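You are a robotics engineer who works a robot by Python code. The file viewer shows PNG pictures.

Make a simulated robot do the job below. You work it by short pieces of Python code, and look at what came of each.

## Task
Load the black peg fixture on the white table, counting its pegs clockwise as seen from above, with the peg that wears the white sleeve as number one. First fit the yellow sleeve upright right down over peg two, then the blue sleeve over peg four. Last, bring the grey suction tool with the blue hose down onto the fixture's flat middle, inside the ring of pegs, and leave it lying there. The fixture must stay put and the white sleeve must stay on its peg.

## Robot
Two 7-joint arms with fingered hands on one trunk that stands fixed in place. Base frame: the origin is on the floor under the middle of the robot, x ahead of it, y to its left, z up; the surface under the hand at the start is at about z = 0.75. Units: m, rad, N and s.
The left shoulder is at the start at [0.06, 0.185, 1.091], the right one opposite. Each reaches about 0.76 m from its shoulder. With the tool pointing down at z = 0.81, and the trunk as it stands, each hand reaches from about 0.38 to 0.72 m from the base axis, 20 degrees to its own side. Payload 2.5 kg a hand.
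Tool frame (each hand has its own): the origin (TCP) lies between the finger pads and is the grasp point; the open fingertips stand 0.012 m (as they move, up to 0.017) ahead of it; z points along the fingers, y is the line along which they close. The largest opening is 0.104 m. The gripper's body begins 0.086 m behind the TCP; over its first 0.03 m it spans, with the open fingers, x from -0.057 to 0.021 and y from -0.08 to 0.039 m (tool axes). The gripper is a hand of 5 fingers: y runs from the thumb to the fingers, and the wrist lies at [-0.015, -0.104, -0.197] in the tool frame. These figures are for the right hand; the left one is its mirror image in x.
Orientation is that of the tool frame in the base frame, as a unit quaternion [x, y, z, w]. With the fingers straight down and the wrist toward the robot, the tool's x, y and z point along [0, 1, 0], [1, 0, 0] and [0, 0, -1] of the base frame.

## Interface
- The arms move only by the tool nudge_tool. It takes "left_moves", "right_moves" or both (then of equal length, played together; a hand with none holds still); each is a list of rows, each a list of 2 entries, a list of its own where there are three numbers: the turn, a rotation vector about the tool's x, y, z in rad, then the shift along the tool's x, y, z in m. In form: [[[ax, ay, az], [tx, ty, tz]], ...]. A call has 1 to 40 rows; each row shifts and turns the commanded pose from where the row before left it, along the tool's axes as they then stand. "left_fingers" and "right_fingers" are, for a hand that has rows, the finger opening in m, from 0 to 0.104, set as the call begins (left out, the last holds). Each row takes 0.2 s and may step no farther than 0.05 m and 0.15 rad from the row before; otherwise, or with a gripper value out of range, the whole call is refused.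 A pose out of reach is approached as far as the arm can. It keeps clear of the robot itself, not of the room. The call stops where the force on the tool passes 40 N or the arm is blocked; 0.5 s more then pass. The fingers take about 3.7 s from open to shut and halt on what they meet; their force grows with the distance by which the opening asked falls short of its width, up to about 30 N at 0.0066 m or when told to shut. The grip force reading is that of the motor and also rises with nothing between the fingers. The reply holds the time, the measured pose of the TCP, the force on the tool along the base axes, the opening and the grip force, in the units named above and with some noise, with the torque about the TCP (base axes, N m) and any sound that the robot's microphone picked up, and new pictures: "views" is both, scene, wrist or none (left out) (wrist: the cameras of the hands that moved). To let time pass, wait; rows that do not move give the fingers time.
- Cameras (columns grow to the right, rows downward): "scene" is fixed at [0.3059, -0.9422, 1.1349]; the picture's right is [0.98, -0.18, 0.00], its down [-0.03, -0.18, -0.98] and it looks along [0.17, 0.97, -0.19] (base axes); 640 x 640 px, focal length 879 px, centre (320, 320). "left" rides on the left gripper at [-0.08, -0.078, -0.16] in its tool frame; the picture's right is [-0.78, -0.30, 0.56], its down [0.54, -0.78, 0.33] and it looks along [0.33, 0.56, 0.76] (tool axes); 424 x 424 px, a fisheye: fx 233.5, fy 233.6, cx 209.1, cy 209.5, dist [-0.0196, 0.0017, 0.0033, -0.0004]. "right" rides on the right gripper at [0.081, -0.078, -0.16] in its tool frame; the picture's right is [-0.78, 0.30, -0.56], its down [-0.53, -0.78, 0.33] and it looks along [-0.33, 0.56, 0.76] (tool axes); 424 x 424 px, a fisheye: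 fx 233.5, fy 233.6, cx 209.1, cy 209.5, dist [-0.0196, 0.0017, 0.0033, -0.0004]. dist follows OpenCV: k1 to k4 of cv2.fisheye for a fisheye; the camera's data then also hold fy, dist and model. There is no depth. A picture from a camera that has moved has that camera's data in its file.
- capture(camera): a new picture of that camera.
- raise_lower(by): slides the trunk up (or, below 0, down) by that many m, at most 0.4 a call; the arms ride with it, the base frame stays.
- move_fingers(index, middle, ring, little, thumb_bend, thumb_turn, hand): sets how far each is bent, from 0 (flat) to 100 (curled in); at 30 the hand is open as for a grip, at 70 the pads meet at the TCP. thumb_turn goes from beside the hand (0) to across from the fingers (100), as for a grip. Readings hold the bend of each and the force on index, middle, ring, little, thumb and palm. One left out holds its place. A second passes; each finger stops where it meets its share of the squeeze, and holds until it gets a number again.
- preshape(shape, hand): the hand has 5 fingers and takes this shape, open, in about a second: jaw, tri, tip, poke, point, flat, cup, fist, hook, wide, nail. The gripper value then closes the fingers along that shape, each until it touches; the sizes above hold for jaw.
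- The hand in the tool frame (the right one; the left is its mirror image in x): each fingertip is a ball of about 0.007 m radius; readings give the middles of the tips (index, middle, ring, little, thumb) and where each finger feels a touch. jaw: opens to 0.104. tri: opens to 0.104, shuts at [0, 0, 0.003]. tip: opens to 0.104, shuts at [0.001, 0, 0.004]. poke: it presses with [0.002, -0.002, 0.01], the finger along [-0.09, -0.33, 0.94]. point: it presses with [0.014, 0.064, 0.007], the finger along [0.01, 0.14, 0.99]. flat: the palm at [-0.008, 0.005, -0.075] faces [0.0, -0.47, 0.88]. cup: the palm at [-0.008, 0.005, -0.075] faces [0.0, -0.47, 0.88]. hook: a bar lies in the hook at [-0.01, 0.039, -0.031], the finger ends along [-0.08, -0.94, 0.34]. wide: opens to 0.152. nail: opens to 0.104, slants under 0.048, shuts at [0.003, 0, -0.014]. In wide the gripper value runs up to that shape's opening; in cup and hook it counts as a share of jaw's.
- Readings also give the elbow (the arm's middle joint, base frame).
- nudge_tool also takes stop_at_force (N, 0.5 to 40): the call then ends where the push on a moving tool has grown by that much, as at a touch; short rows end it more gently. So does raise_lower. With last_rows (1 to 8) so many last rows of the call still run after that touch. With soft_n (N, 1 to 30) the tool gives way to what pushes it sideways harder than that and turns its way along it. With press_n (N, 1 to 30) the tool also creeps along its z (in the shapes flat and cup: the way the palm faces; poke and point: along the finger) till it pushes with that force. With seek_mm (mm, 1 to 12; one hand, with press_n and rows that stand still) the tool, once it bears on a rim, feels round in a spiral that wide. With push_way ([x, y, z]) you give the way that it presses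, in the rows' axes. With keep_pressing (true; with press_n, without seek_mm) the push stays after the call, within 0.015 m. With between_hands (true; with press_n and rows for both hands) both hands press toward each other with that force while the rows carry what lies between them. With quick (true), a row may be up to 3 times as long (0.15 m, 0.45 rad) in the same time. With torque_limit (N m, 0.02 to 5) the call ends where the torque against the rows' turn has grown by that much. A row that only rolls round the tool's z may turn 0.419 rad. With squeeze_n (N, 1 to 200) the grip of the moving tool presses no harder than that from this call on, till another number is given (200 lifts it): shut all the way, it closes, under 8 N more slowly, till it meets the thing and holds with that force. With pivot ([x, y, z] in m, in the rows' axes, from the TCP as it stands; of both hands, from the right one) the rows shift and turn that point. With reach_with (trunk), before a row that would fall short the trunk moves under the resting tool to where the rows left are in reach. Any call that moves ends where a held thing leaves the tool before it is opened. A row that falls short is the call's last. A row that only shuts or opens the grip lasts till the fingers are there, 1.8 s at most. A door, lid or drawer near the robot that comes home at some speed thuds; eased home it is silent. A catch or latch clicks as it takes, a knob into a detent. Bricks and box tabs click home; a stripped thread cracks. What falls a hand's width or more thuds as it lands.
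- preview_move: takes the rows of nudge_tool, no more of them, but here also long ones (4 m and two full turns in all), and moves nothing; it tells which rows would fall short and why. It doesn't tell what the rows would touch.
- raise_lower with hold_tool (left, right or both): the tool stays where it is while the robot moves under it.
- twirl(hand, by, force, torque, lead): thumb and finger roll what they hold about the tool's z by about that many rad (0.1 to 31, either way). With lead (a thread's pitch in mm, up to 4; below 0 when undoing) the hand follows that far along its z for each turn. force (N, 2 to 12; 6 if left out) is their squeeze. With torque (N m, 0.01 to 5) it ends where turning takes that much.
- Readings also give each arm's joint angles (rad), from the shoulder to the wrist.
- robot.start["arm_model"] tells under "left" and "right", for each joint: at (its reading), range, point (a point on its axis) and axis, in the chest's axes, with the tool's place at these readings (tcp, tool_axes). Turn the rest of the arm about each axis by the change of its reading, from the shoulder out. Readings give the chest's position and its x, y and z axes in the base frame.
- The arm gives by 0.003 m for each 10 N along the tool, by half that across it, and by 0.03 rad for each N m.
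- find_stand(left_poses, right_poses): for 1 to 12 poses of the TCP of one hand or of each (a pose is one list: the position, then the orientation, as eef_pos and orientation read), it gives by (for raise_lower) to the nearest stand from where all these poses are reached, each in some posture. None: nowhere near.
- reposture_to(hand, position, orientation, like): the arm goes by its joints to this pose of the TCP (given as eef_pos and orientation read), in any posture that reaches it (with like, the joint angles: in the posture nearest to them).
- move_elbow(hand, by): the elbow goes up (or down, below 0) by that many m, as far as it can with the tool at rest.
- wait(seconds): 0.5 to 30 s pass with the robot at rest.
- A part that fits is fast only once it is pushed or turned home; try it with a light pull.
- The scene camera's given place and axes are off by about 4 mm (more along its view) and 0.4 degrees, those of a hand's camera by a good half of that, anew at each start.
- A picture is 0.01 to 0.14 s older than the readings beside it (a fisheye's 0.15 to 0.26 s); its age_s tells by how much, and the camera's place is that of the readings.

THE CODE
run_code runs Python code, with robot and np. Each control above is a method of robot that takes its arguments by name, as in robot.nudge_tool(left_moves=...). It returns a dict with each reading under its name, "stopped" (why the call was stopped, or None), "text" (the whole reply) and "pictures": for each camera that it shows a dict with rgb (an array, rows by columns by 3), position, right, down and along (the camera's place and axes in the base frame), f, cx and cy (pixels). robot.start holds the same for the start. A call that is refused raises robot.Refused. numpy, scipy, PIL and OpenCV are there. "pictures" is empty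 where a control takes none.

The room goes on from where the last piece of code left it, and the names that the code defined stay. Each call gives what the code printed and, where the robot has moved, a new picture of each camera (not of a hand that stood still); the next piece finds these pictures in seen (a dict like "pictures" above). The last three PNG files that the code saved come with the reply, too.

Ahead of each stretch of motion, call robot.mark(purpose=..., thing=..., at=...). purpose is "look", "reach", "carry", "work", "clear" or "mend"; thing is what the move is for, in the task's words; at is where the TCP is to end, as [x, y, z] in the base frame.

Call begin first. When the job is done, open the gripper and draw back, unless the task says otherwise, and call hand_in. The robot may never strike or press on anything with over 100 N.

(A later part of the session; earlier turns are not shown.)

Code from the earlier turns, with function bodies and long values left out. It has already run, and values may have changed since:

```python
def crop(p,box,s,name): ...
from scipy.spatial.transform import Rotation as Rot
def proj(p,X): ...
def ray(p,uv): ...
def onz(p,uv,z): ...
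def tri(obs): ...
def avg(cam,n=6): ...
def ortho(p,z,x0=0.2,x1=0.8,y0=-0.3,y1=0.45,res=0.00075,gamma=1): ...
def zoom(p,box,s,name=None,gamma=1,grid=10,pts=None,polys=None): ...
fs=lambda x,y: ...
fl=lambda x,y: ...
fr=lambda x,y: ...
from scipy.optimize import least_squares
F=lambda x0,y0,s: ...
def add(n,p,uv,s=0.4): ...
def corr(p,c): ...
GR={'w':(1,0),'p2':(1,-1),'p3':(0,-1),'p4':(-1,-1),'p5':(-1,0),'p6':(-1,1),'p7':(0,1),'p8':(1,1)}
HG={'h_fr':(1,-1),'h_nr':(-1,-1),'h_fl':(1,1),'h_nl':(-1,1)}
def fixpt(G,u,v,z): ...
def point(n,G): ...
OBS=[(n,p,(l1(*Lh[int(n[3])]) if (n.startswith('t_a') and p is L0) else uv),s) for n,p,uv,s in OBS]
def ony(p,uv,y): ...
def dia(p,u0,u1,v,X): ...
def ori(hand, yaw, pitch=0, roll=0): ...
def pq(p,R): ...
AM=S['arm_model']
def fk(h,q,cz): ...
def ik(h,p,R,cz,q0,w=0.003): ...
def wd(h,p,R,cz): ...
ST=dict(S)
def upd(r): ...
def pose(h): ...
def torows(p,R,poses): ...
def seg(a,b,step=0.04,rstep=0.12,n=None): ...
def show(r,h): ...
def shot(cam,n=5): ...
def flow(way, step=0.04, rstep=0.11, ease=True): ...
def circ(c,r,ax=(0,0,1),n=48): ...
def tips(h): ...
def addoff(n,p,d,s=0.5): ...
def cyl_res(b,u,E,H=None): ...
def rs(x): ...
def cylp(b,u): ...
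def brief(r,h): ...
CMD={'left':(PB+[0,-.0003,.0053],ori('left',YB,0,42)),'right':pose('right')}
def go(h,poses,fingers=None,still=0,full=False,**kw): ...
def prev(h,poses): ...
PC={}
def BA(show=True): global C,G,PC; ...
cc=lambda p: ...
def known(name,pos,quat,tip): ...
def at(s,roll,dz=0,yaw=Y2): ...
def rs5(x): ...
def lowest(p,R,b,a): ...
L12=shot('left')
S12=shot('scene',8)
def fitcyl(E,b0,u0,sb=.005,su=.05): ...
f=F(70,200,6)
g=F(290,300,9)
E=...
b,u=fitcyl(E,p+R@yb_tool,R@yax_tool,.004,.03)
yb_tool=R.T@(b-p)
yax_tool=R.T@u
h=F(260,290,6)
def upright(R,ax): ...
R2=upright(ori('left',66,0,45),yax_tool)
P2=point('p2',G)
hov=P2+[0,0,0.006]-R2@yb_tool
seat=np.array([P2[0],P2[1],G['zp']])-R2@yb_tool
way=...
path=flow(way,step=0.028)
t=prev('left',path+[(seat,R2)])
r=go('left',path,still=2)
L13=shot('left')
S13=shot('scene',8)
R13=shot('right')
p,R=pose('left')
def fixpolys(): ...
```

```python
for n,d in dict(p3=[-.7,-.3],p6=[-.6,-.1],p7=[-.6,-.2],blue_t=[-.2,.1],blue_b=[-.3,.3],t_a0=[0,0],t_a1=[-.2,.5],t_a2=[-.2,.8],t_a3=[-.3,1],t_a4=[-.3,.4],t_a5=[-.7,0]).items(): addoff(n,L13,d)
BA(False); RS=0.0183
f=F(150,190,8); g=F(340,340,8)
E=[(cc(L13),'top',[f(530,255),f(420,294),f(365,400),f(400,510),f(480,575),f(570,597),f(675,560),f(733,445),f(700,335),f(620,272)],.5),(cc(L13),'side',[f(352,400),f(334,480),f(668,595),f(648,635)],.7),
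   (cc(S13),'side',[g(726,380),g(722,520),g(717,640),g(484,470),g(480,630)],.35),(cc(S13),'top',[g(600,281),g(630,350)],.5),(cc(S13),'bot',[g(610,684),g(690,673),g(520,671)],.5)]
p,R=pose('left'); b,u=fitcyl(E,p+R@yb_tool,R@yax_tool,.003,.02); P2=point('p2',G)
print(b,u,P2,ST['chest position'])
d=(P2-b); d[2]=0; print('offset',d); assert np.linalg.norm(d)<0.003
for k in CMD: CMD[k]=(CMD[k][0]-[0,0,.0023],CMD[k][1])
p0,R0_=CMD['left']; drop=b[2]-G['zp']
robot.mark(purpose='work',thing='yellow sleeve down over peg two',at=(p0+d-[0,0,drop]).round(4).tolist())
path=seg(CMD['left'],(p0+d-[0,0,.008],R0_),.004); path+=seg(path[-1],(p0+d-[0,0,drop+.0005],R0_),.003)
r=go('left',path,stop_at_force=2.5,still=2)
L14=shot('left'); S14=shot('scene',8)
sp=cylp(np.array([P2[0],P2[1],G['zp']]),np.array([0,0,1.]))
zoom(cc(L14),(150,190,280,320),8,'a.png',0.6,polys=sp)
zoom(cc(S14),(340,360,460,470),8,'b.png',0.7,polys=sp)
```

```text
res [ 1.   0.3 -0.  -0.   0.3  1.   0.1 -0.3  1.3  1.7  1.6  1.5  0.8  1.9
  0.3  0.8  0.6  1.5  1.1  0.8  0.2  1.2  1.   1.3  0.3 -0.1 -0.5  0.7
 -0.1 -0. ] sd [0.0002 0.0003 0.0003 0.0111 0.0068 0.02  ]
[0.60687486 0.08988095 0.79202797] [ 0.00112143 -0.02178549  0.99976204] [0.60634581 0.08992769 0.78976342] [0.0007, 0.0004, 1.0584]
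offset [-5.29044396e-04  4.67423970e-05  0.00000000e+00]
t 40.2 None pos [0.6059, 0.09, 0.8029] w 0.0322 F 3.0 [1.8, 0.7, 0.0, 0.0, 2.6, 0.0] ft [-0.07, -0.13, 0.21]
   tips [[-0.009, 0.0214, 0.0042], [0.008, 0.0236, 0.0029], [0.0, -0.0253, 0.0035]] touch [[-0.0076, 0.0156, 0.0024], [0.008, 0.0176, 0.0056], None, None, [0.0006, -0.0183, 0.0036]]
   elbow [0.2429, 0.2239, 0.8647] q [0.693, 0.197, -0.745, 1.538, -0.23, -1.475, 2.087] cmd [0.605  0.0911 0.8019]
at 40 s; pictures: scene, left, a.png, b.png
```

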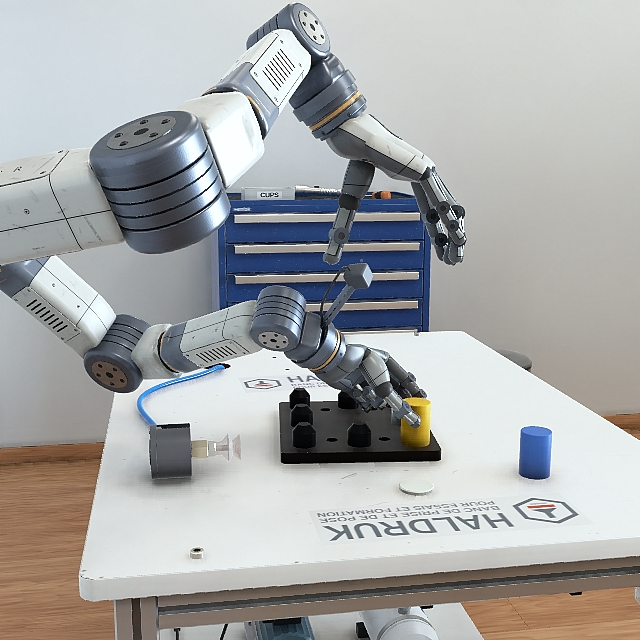

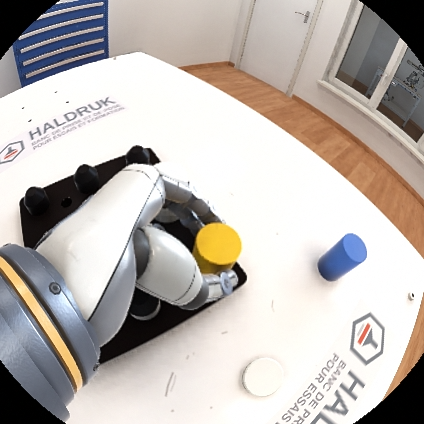

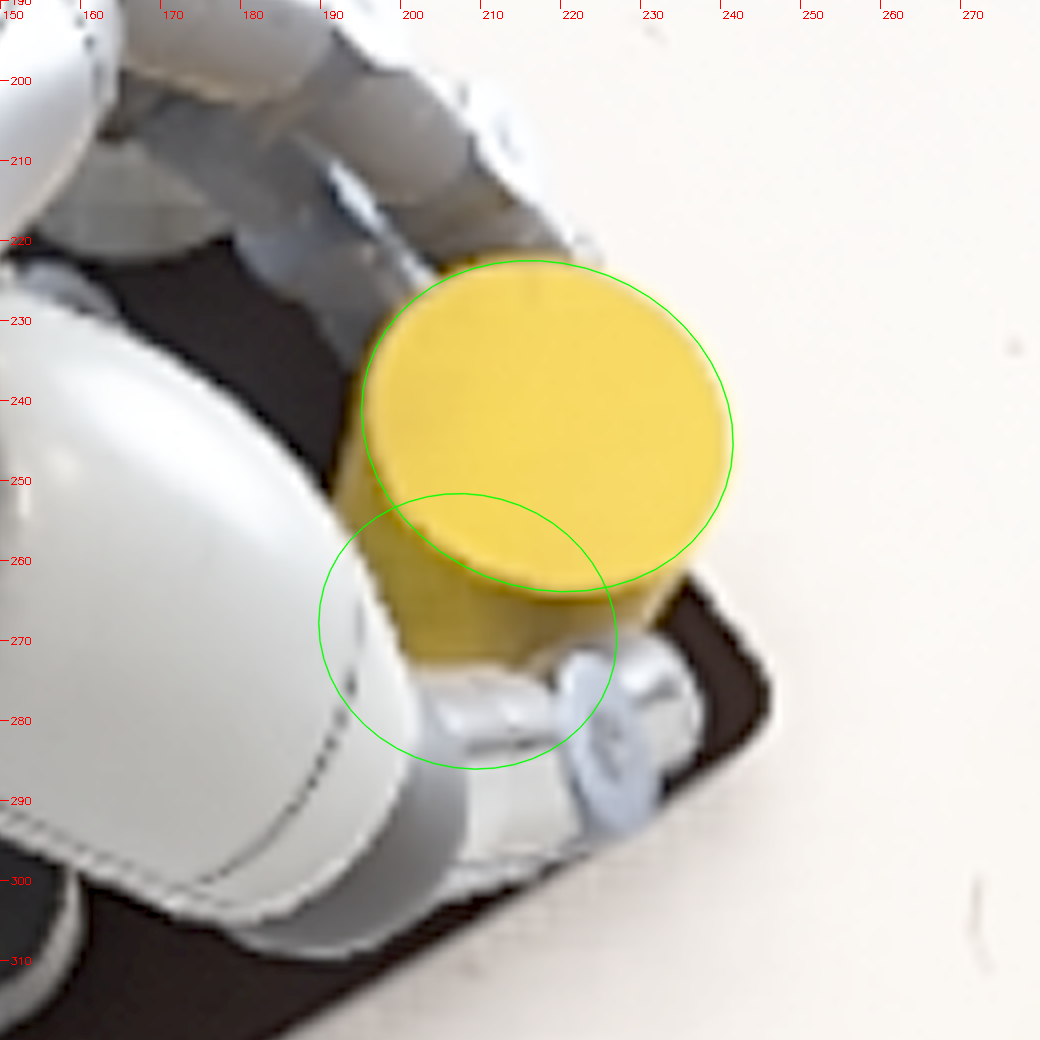

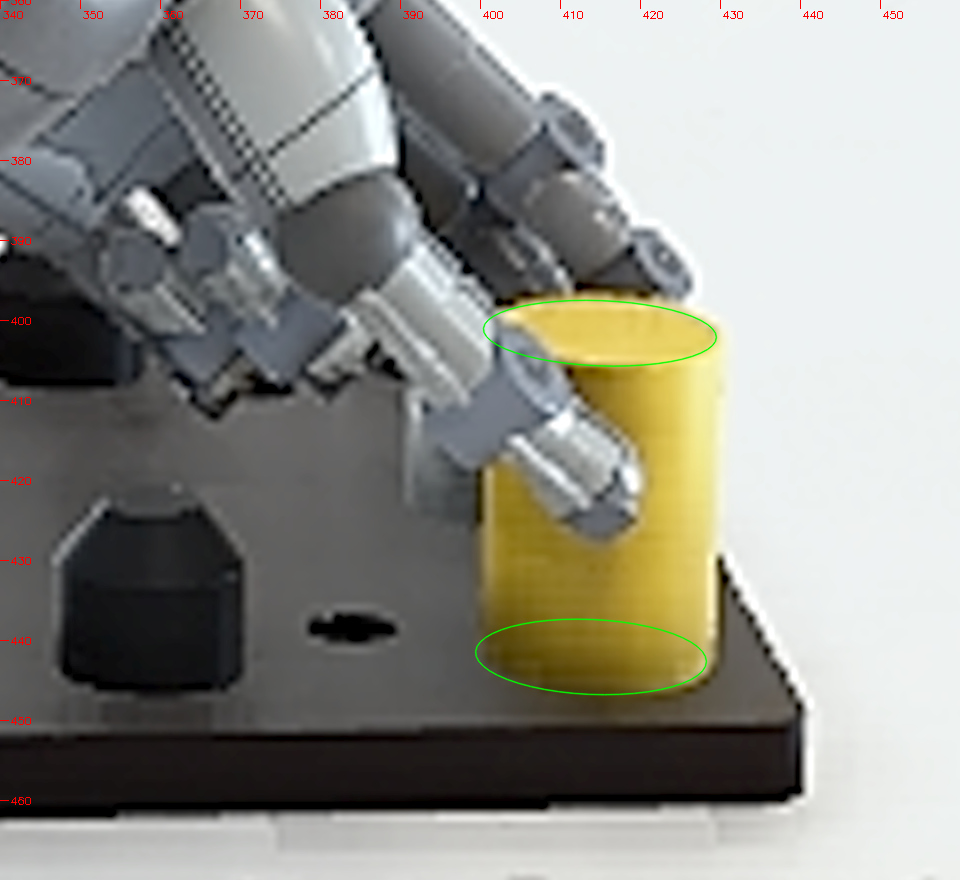

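```python
p0,R0_=CMD['left']
r=go('left',[(p0-[0,0,.0015],R0_)],still=1)
WL=(np.array([0.44,0.33,0.97]),ori('left',-15,0,0))
robot.mark(purpose='clear',thing='yellow sleeve',at=WL[0].tolist())
r=go('left',[],fingers=0.048,still=2)
assert max(ST['left_finger forces'])<0.5
way=[CMD['left'],(p0+[-.004,.002,.04],R0_),(p0+[-.02,.02,.085],ori('left',60,0,38)),([0.51,0.23,0.945],ori('left',22,0,16)),WL]
path=flow(way,step=0.03,rstep=0.12)
t=prev('left',path); print(len(path),t); assert 'every' in t
r=go('left',path)
S15=shot('scene',8); L15=shot('left')
zoom(cc(S15),(270,360,460,470),6,'b.png',0.7,polys=sp+fixpolys())
```

```text
t 40.7 None pos [0.6055, 0.0913, 0.8022] w 0.0325 F 3.3 [2.3, 0.8, 0.0, 0.0, 2.8, 0.0] ft [-0.3, -0.2, 1.8]
   tips [[-0.009, 0.0214, 0.0042], [0.0079, 0.0235, 0.004], [-0.0008, -0.0253, 0.0036]] touch [[-0.0079, 0.0157, 0.0029], [0.008, 0.0182, 0.0051], None, None, [0.0005, -0.0192, 0.0039]]
   elbow [0.2422, 0.2255, 0.8615] q [0.691, 0.197, -0.745, 1.536, -0.234, -1.47, 2.091] cmd [0.605  0.0911 0.8004]
t 41.9 None pos [0.6059, 0.0896, 0.8003] w 0.0482 F 0.1 [0.0, 0.1, 0.1, 0.0, 0.0, 0.0] ft [-0.41, 0.07, 0.87]
   tips [[-0.0094, 0.0309, 0.004], [0.0082, 0.0314, 0.0042], [-0.0012, -0.0324, 0.0027]] touch None
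   elbow [0.2422, 0.2255, 0.8615] q [0.689, 0.197, -0.745, 1.534, -0.234, -1.47, 2.091] cmd [0.605  0.0911 0.8004]
18 every row is in reach
t 45.9 None pos [0.4409, 0.3281, 0.9723] w 0.0483 F 0.0 [0.0, 0.1, 0.1, 0.0, 0.1, 0.1] ft [0.6, -0.3, 0.9]
   tips [[-0.0094, 0.0309, 0.004], [0.0082, 0.0314, 0.0042], [-0.0012, -0.0324, 0.0027]] touch None
   elbow [0.1692, 0.4233, 0.9858] q [0.826, 1.084, -0.113, 1.826, 1.274, -1.738, 0.098] cmd [0.44 0.33 0.97]
at 46 s; pictures: scene, left, b.png
```

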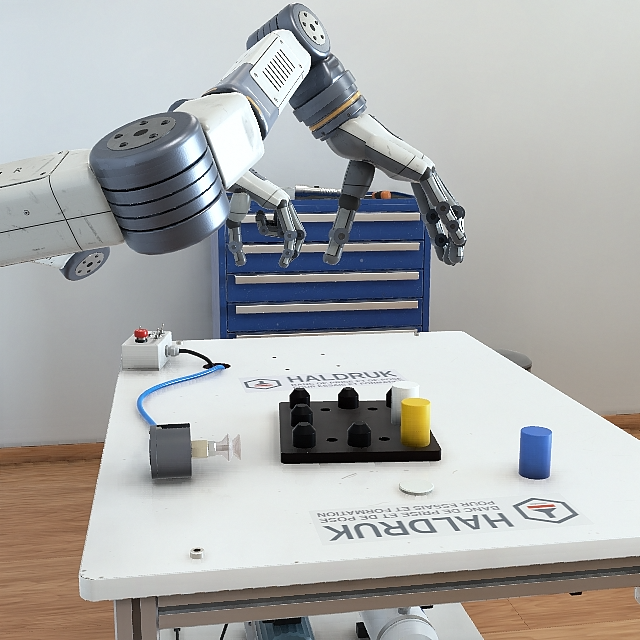

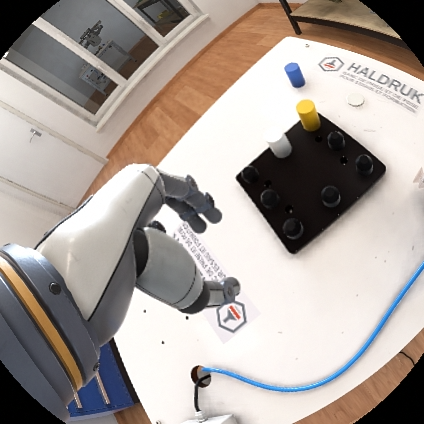

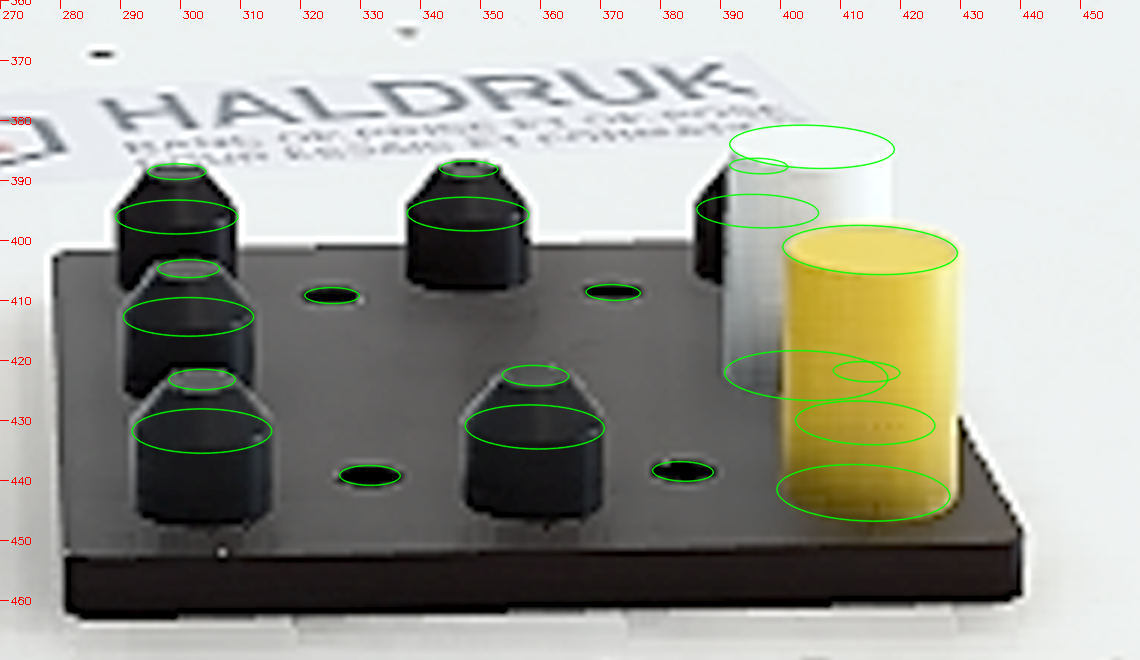

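```python
def family(h,p,R,cz,q0):
    lo,hi=np.array(AM[h]['range']).T; out=[]
    for q3 in np.arange(-2.0,0.41,0.3):
        def res(x):
            q=np.insert(x,2,q3); a,b,_=fk(h,q,cz); return np.r_[a-p,0.3*Rot.from_matrix(b@R.T).as_rotvec()]
        o=least_squares(res,np.delete(q0,2),bounds=([-2,-1,0.1,-5,0 if q0[5]>0 else -3,-5],[3.5,3,3,5,3 if q0[5]>0 else 0,5])); q=np.insert(o.x,2,q3)
        if o.cost<1e-7: print('   ',q.round(2),'elbow',fk(h,q,cz)[2][3].round(3),'OK' if np.all((q>lo)&(q<hi)) else 'x')
q0=np.array(ST['right_joint angles'])
Bp=point('blue_b',G)+[0,0,.0365]; P4=point('p4',G); P4s=np.array([P4[0],P4[1],G['zp']+.0365])
print('pick'); family('right',Bp,ori('right',-40,0,45),1.0,q0)
for yaw in [-40,-20,0]:
    print('peg4',yaw,wd('right',P4s,ori('right',yaw,0,45),1.05)); family('right',P4s,ori('right',yaw,0,45),1.05,q0)
```

```text
pick
    [ 1.53  0.02 -2.    0.64 -2.11  0.56 -1.01] elbow [ 0.33  -0.173  0.981] OK
    [ 1.44  0.05 -1.7   0.64 -2.32  0.64 -1.12] elbow [ 0.328 -0.179  0.962] OK
    [ 1.35  0.05 -1.4   0.64 -2.52  0.71 -1.24] elbow [ 0.325 -0.178  0.943] OK
    [ 1.25  0.02 -1.1   0.63 -2.72  0.75 -1.37] elbow [ 0.32  -0.172  0.925] OK
    [ 1.18 -0.04 -0.8   0.63 -2.92  0.79 -1.5 ] elbow [ 0.314 -0.161  0.91 ] x
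    [ 1.12 -0.12 -0.5   0.63 -3.13  0.8  -1.64] elbow [ 0.308 -0.144  0.899] x
    [ 1.08 -0.21 -0.2   0.63 -3.33  0.79 -1.79] elbow [ 0.302 -0.126  0.894] x
    [ 1.08 -0.3   0.1   0.63 -3.53  0.76 -1.92] elbow [ 0.297 -0.106  0.895] x
    [ 1.1  -0.39  0.4   0.63 -3.73  0.71 -2.05] elbow [ 0.293 -0.089  0.903] x
peg4 -40 (array([0.291, 0.058, 0.928]), np.float64(0.3567))
    [ 1.54  0.04 -2.    1.82 -2.66  1.49 -0.1 ] elbow [ 0.33  -0.176  1.034] OK
    [ 1.22  0.13 -1.7   1.82 -2.91  1.62 -0.42] elbow [ 0.313 -0.2    0.955] x
    [ 0.9   0.12 -1.4   1.82 -3.18  1.65 -0.75] elbow [ 0.274 -0.198  0.885] x
    [ 0.58  0.01 -1.1   1.82 -3.46  1.58 -1.09] elbow [ 0.216 -0.171  0.829] x
    [ 0.25 -0.22 -0.8   1.82 -3.74  1.4  -1.47] elbow [ 0.138 -0.111  0.802] x
    [-0.12 -0.67 -0.5   1.82 -4.01  1.   -1.92] elbow [ 0.053 -0.01   0.844] x
peg4 -20 (array([0.318, 0.001, 0.928]), np.float64(0.3403))
    [ 1.54  0.26 -2.    1.91 -2.83  1.12 -0.35] elbow [ 0.325 -0.238  1.033] OK
    [ 1.25  0.34 -1.7   1.91 -2.9   1.2  -0.66] elbow [ 0.307 -0.257  0.966] x
    [ 0.97  0.34 -1.4   1.91 -3.    1.25 -0.95] elbow [ 0.277 -0.255  0.904] x
    [ 0.68  0.24 -1.1   1.91 -3.11  1.28 -1.26] elbow [ 0.235 -0.233  0.849] x
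    [ 0.4   0.04 -0.8   1.91 -3.24  1.27 -1.63] elbow [ 0.178 -0.183  0.806] x
    [ 0.13 -0.31 -0.5   1.91 -3.39  1.19 -2.11] elbow [ 0.111 -0.094  0.8  ] x
    [-0.09 -0.82 -0.2   1.91 -3.5   1.01 -2.71] elbow [0.064 0.016 0.868] x
peg4 0 (array([ 0.363, -0.044,  0.928]), np.float64(0.3555))
    [ 1.55  0.41 -2.    1.83 -2.83  0.63 -0.65] elbow [ 0.314 -0.276  1.036] OK
    [ 1.3   0.48 -1.7   1.83 -2.72  0.72 -1.01] elbow [ 0.299 -0.291  0.98 ] OK
    [ 1.04  0.47 -1.4   1.83 -2.67  0.82 -1.31] elbow [ 0.277 -0.29   0.928] OK
    [ 0.79  0.4  -1.1   1.83 -2.67  0.94 -1.6 ] elbow [ 0.249 -0.273  0.877] OK
    [ 0.56  0.23 -0.8   1.83 -2.72  1.06 -1.91] elbow [ 0.212 -0.234  0.831] OK
    [ 0.35 -0.04 -0.5   1.83 -2.82  1.19 -2.28] elbow [ 0.168 -0.165  0.803] OK
    [ 0.21 -0.42 -0.2   1.83 -3.    1.29 -2.71] elbow [ 0.129 -0.071  0.814] x
    [ 0.18 -0.8   0.1   1.83 -3.18  1.31 -3.12] elbow [0.114 0.008 0.868] x
at 46 s; pictures: none, as the robot has not moved
```

```python
RB=ori('right',-39,0,45); PBg=point('blue_b',G)+[0,0,.034]-RB@[0,-0.001,.0035]
print(PBg,wd('right',PBg,RB,.998))
robot.mark(purpose='reach',thing='blue sleeve',at=PBg.round(4).tolist())
r=robot.preshape(shape='tri',hand='right'); upd(r); CMD['right']=pose('right')
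path=flow([CMD['right'],(PBg+[-.004,0,.042+.06],RB)],step=0.035,rstep=0.12)
t=prev('right',path); print(len(path),t); assert 'every' in t
r=go('right',path,fingers=0.056)
c0=ST['chest position'][2]
r=robot.raise_lower(by=-0.06); brief(r,'right'); dz=ST['chest position'][2]-c0; print(dz)
for k in CMD: CMD[k]=(CMD[k][0]+[0,0,dz],CMD[k][1])
R16=shot('right'); S16=shot('scene',8)
bp=cylp(point('blue_b',G),np.array([0,0,1.]))
zoom(cc(R16),(140,190,280,330),7,'a.png',1,polys=bp,pts=tips('right'))
zoom(cc(S16),(450,360,590,490),7,'b.png',1,polys=bp,pts=tips('right'))
```

```text
[ 0.72719238 -0.00787887  0.78587494] (array([ 0.552, -0.059,  0.915]), np.float64(0.5147))
11 every row is in reach
t 49.4 None pos [0.7239, -0.0074, 0.8872] w 0.0553 F 0.0 [0.0, 0.0, 0.1, 0.0, 0.1, 0.1] ft [1.3, -0.4, 1.1]
   tips [[0.009, 0.0351, 0.0048], [-0.009, 0.0358, 0.0038], [0.0005, -0.0367, 0.0036]] touch None
   elbow [0.3285, -0.1956, 1.0144] q [1.377, 0.11, -1.286, 0.77, -2.524, 0.824, -1.318] cmd [ 0.7232 -0.0079  0.8879]
t 50.8 None pos [0.724, -0.0079, 0.8289] w 0.0553 F 0.1 [0.0, 0.1, 0.1, 0.0, 0.1, 0.1] ft [-1.2, 0.1, -0.7]
   tips [[0.009, 0.0351, 0.0048], [-0.009, 0.0358, 0.0038], [0.0005, -0.0367, 0.0036]] touch None
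-0.059800000000000075
at 51 s; pictures: scene, right, left, a.png, b.png
```

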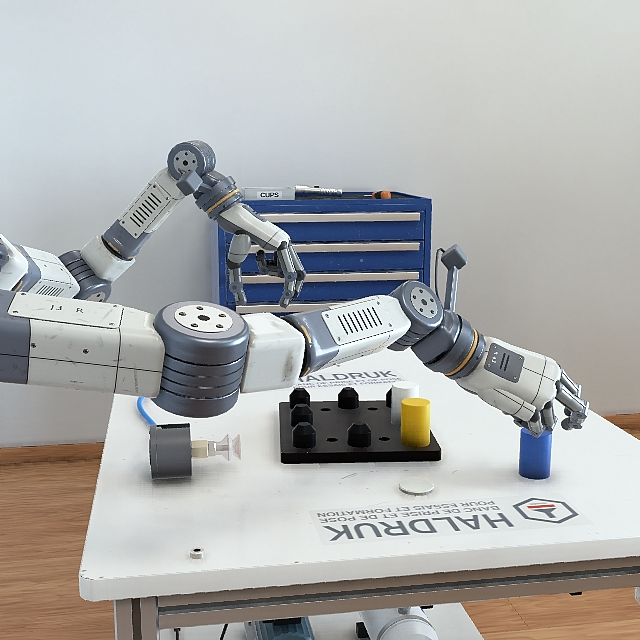

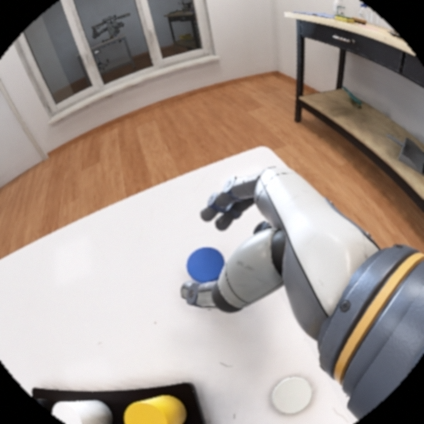

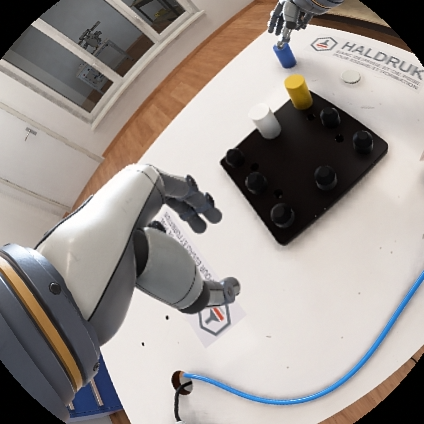

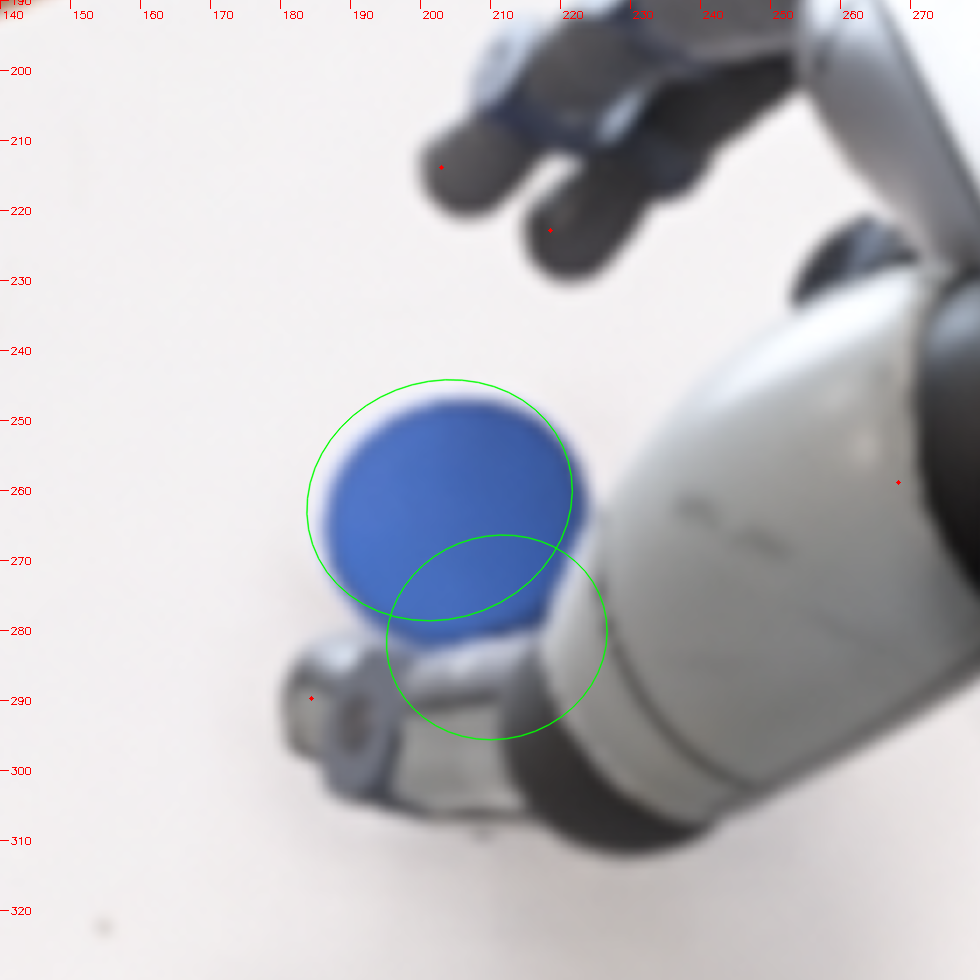

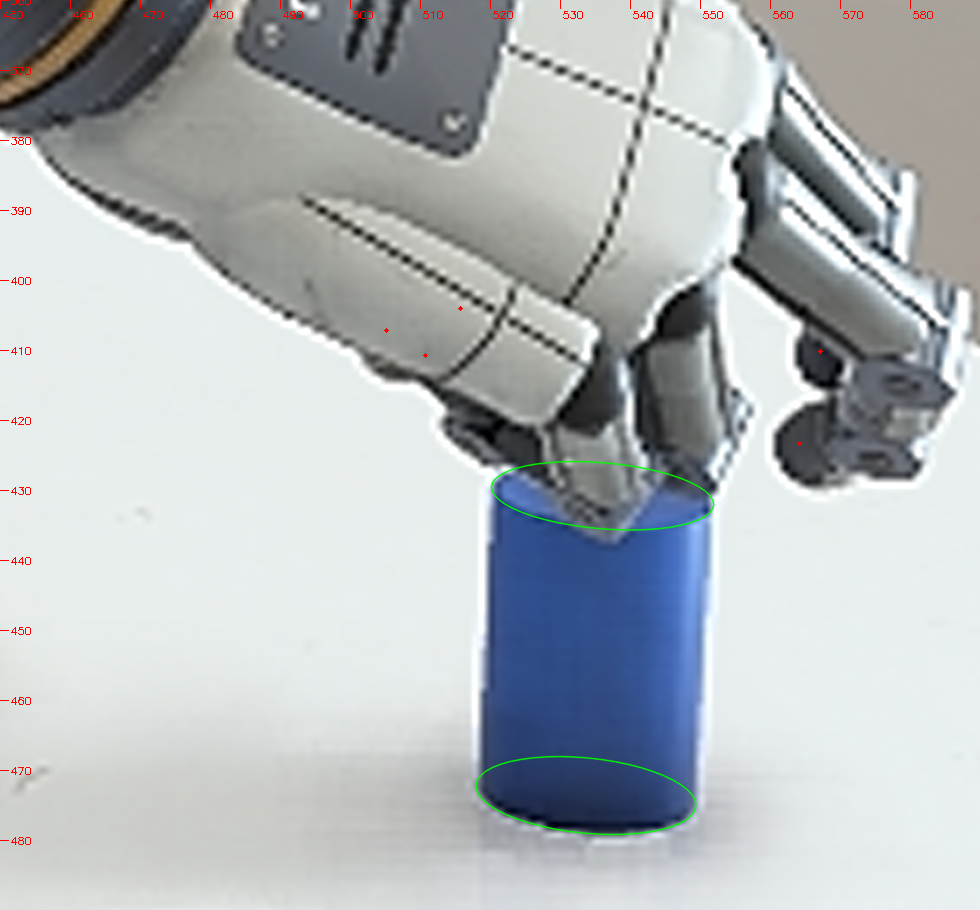

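```python
h=F(140,190,7); q=(ST['right_eef_pos'],ST['right_orientation'])
add(known('k_i16',*q,[0.0088,0.0349,0.004]),R16,h(469,166),0.8);add(known('k_m16',*q,[-0.0087,0.0351,0.004]),R16,h(573,232),0.8)
add('k_m16',S16,F(450,360,7)(816,446),1.2)
addoff('blue_t',R16,[2.2,3.0],0.4)
BA()
print(PC[id(R16)].round(4))
# sleeve top in the tool frame by the hand camera alone (mount correction only)
X=onz(corr(R16,C['right']),OBS[-1][2],point('blue_t',G)[2]); print(X,point('blue_t',G))
p,R=pose('right'); print(R.T@(R16['position']-p), CMD['right'][0],p,Rot.from_matrix(R@RB.T).as_rotvec())
zoom(cc(R16),(140,190,280,330),7,'a.png',1,polys=cylp(point('blue_b',G),np.array([0,0,1.])),pts=tips('right'))
zoom(cc(R16),(20,370,220,424),6,'b.png',0.7,polys=sp+fixpolys())
```

```text
cost 46.04483098360677 313
scene [-0.0036  0.0043  0.005  -0.0073 -0.0027 -0.0055]
left [-0.0013  0.0015  0.0023 -0.0012  0.0003  0.0008]
right [-0.0004 -0.0002 -0.0004 -0.0015  0.0014  0.003 ]
{'zt': (0.7494, 0.0007), 'fx': (0.5458, 0.0005), 'fy': (0.1797, 0.0005), 'yaw': (-0.1178, 0.0018), 'a': (0.0701, 0.0002), 'b': (0.0809, 0.0002), 'ha': (0.0336, 0.0002), 'hb': (0.0658, 0.0002), 'zp': (0.7631, 0.0007), 'zpeg': (0.7897, 0.0007), 'zw': (0.8167, 0.0008), 'bx': (0.7267, 0.0006), 'by': (-0.0037, 0.0005), 'yx': (0.6751, 0.0007), 'yy': (0.4092, 0.0009), 'hs': (0.0533, 0.0004)}
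p2 left [-0.47 -1.42]
t_a5 left [-0.75 -0.13]
p2 [0.6059 0.0911 0.7897]
p4 [0.4667 0.1076 0.7897]
w [0.6154 0.1715 0.8167]
[-0.0005 -0.      0.0003  0.0001 -0.0007  0.0001]
[ 0.72594966 -0.00408936  0.80269332] [ 0.72670236 -0.00365821  0.80269332]
[ 0.08000335 -0.07909397 -0.16093743] [ 0.72319238 -0.00787887  0.82807494] [ 0.724  -0.0079  0.8289] [-0.00117641 -0.00372562 -0.00306426]
at 51 s; pictures: a.png, b.png
```

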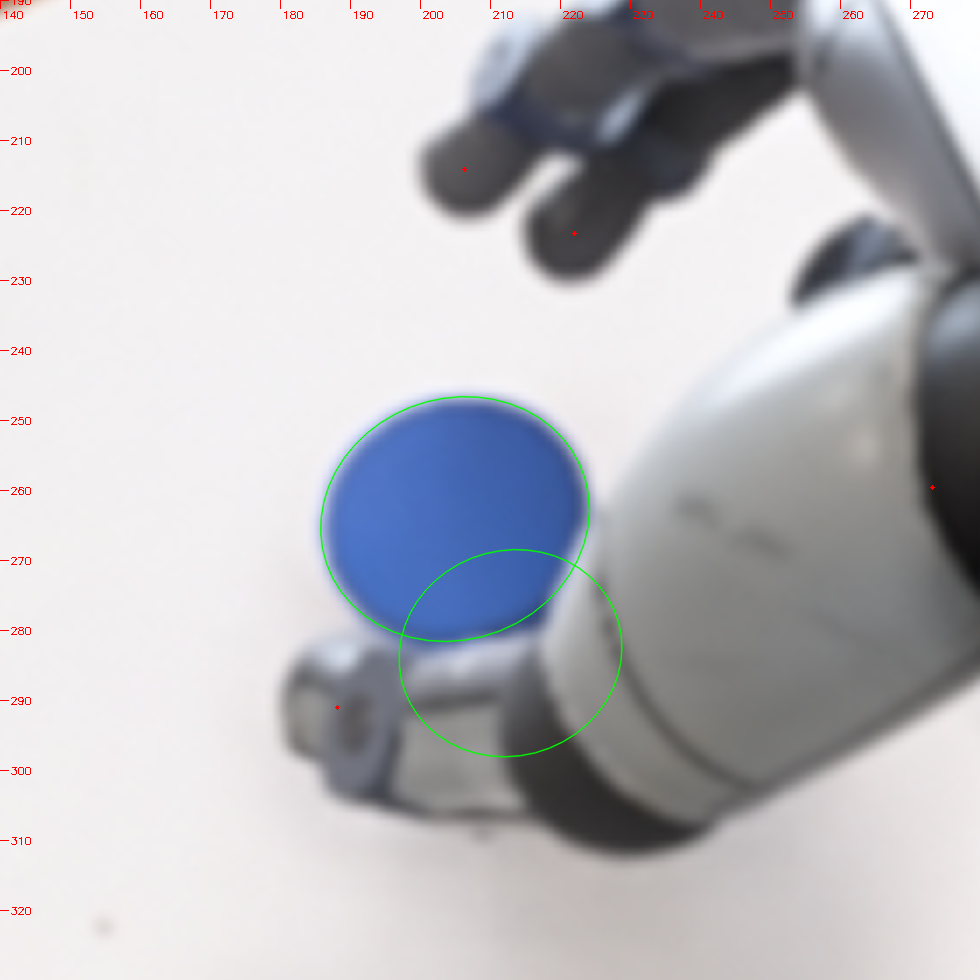

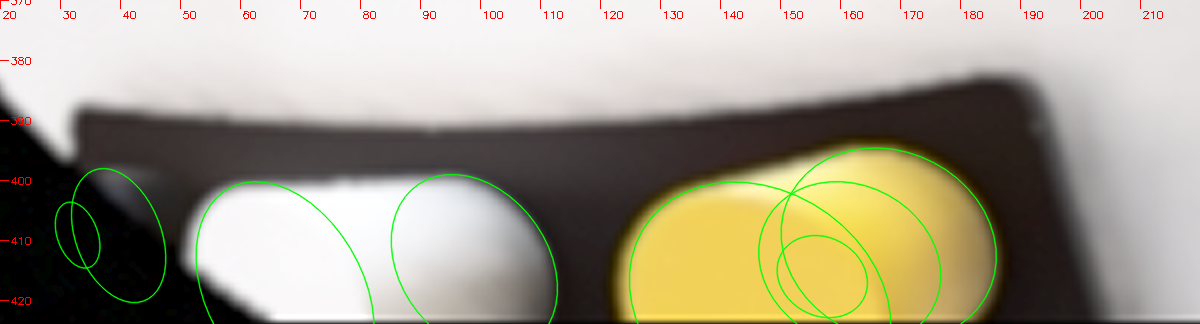

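```python
Bb=np.array([0.7263,-0.0039,G['zt']]); UP=np.array([0,0,1.])
PBg=Bb+[0,0,.034]-RB@[0,-0.001,.0035]-[0.0004,0,0.0003]
r=go('right',flow([CMD['right'],(PBg+[0,0,.022],RB),(PBg,RB)],step=0.014),still=2)
R17=shot('right'); S17=shot('scene',8)
zoom(cc(R17),(150,190,270,310),8,'a.png',1,polys=cylp(Bb,UP),pts=tips('right'))
zoom(cc(S17),(490,400,600,500),8,'b.png',1,polys=cylp(Bb,UP),pts=tips('right'))
yh=RB[:,1]; xh=np.cross(UP,yh); print(((tips('right')-Bb)@np.array([xh,yh,UP]).T).round(4))
```

```text
t 52.4 None pos [0.7263, -0.0068, 0.7854] w 0.0553 F 0.0 [0.0, 0.0, 0.1, 0.1, 0.0, 0.0] ft [0.01, -0.19, -0.25]
   tips [[0.009, 0.0351, 0.0048], [-0.009, 0.0358, 0.0038], [0.0005, -0.0367, 0.0036]] touch None
   elbow [0.3231, -0.1859, 0.9399] q [1.34, 0.077, -1.393, 0.679, -2.522, 0.709, -1.25] cmd [ 0.7251 -0.0065  0.7856]
[[ 0.0076  0.0369  0.0391]
 [-0.0059  0.0377  0.0271]
 [-0.0588 -0.0048  0.0574]
 [-0.0712 -0.0065  0.0526]
 [ 0.0006 -0.0349  0.0337]]
at 52 s; pictures: scene, right, a.png, b.png
```

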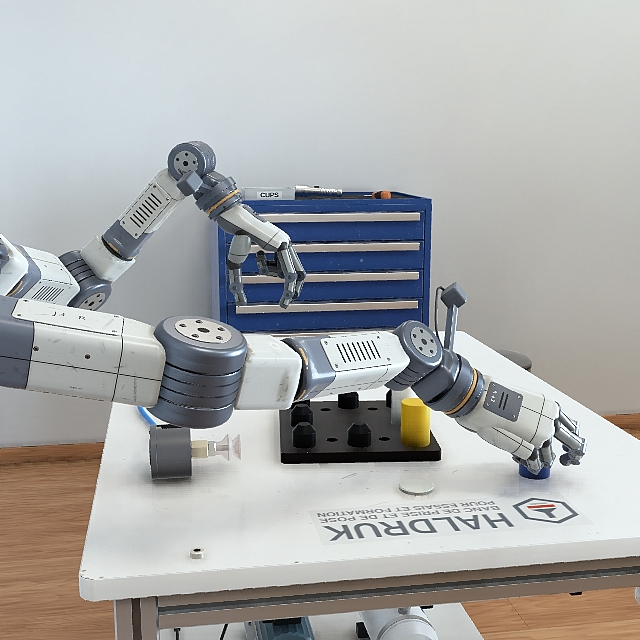

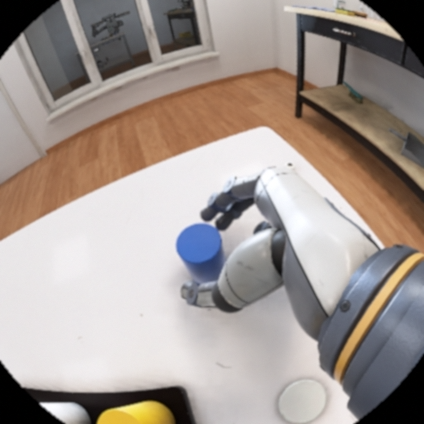

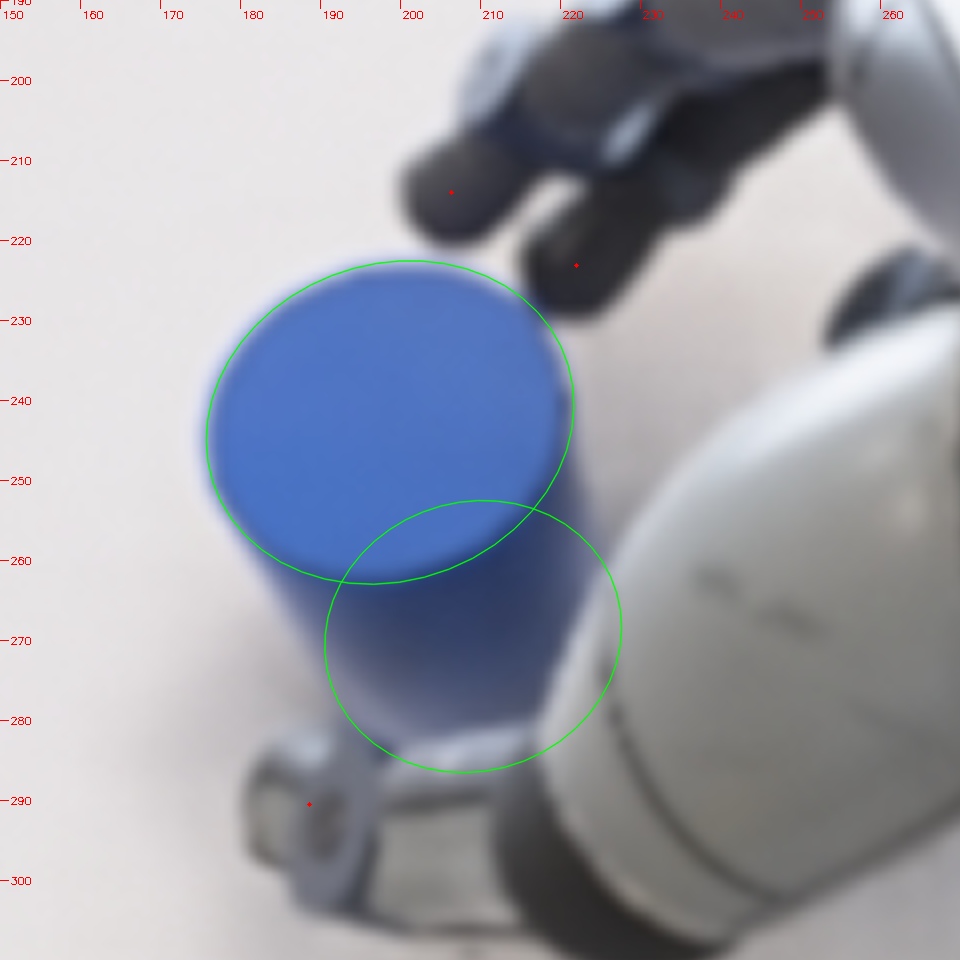

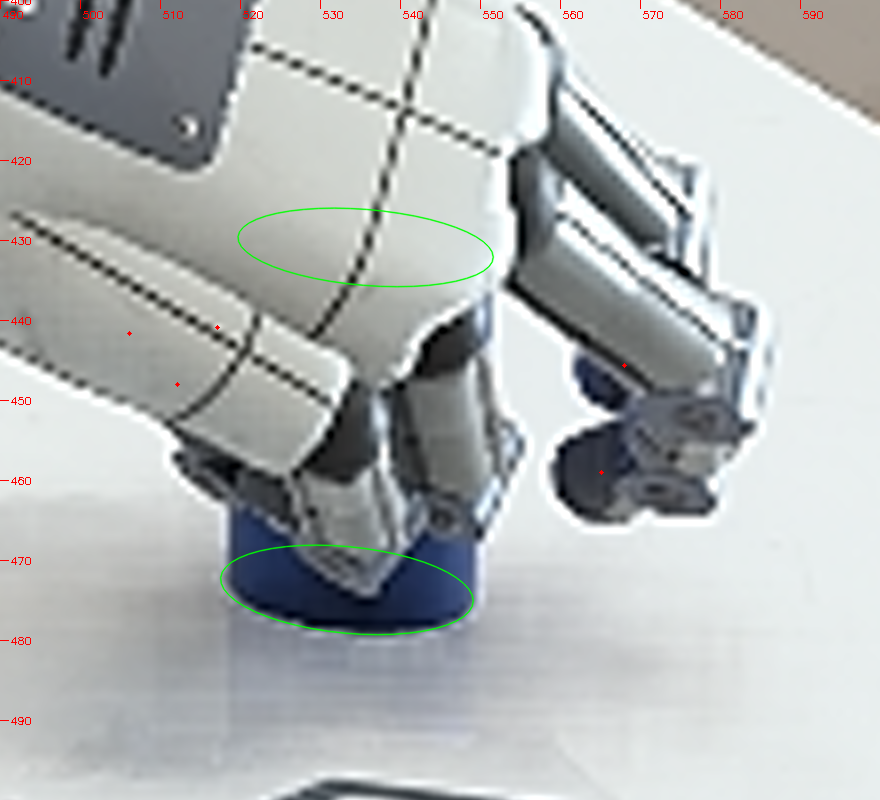

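```python
r=go('right',[],fingers=0.026,still=1,squeeze_n=3)
for i in range(3):
    if ST['right_finger forces'][4]>2.3: break
    r=go('right',[],still=2)
ff=ST['right_finger forces']; assert ff[4]>2.3 and min(ff[:2])>0.4
R18=shot('right'); p,R=pose('right'); bb_tool=R.T@(Bb-p); bax_tool=R.T@UP
P4=point('p4',G); R4_=ori('right',-3,0,45)
hov=P4+[0,0,0.007]-R4_@bb_tool; seat=np.array([P4[0],P4[1],G['zp']])-R4_@bb_tool
p0=CMD['right'][0]
way=[CMD['right'],(p0+[-.002,0,.012],RB),([0.62,-0.005,0.806],ori('right',-27,0,45)),([0.51,0.015,0.828],ori('right',-12,0,45)),(hov+[.004,-.035,.009],ori('right',-4,0,45)),(hov,R4_)]
path=flow(way,step=0.026)
t=prev('right',path+[(seat,R4_)]); print(len(path),t); assert 'every' in t
robot.mark(purpose='carry',thing='blue sleeve onto peg four',at=seat.round(4).tolist())
r=go('right',path,still=2)
R19=shot('right'); S19=shot('scene',8); L19=shot('left')
p,R=pose('right'); cp=cylp(p+R@bb_tool,R@bax_tool)
zoom(cc(R19),(90,170,270,340),6,'a.png',0.5,polys=cp+fixpolys())
zoom(cc(L19),(300,90,400,200),9,'b.png',0.6,polys=cp+fixpolys())
zoom(cc(S19),(250,360,370,470),8,'c.png',0.7,polys=cp)
```

```text
t 53.5 None pos [0.7264, -0.0068, 0.7856] w 0.0329 F 2.5 [1.5, 1.2, 0.1, 0.1, 2.8, 0.0] ft [-0.08, -0.02, -0.18]
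   tips [[0.0091, 0.022, 0.0038], [-0.0089, 0.0226, 0.0042], [-0.0001, -0.0244, 0.0028]] touch [[0.0084, 0.0167, 0.0025], [-0.0078, 0.0172, 0.0043], None, None, [-0.0003, -0.0175, 0.0028]]
   elbow [0.3231, -0.1859, 0.9399] q [1.34, 0.077, -1.391, 0.679, -2.524, 0.709, -1.25] cmd [ 0.7251 -0.0065  0.7856]
15 every row is in reach
t 57.1 None pos [0.4691, 0.1034, 0.8322] w 0.034 F 3.2 [1.5, 1.0, 0.0, 0.1, 2.6, 0.0] ft [0.35, 0.06, 0.08]
   tips [[0.0091, 0.022, 0.0038], [-0.0089, 0.0226, 0.0042], [-0.0001, -0.0244, 0.0028]] touch [[0.0084, 0.0173, 0.0017], [-0.0086, 0.017, 0.0042], None, None, [-0.0006, -0.0197, 0.0025]]
   elbow [0.3007, -0.2948, 0.9381] q [1.309, 0.487, -1.419, 1.941, -2.491, 0.983, -1.201] cmd [0.4687 0.1054 0.8329]
at 57 s; pictures: scene, right, a.png, b.png, c.png
```

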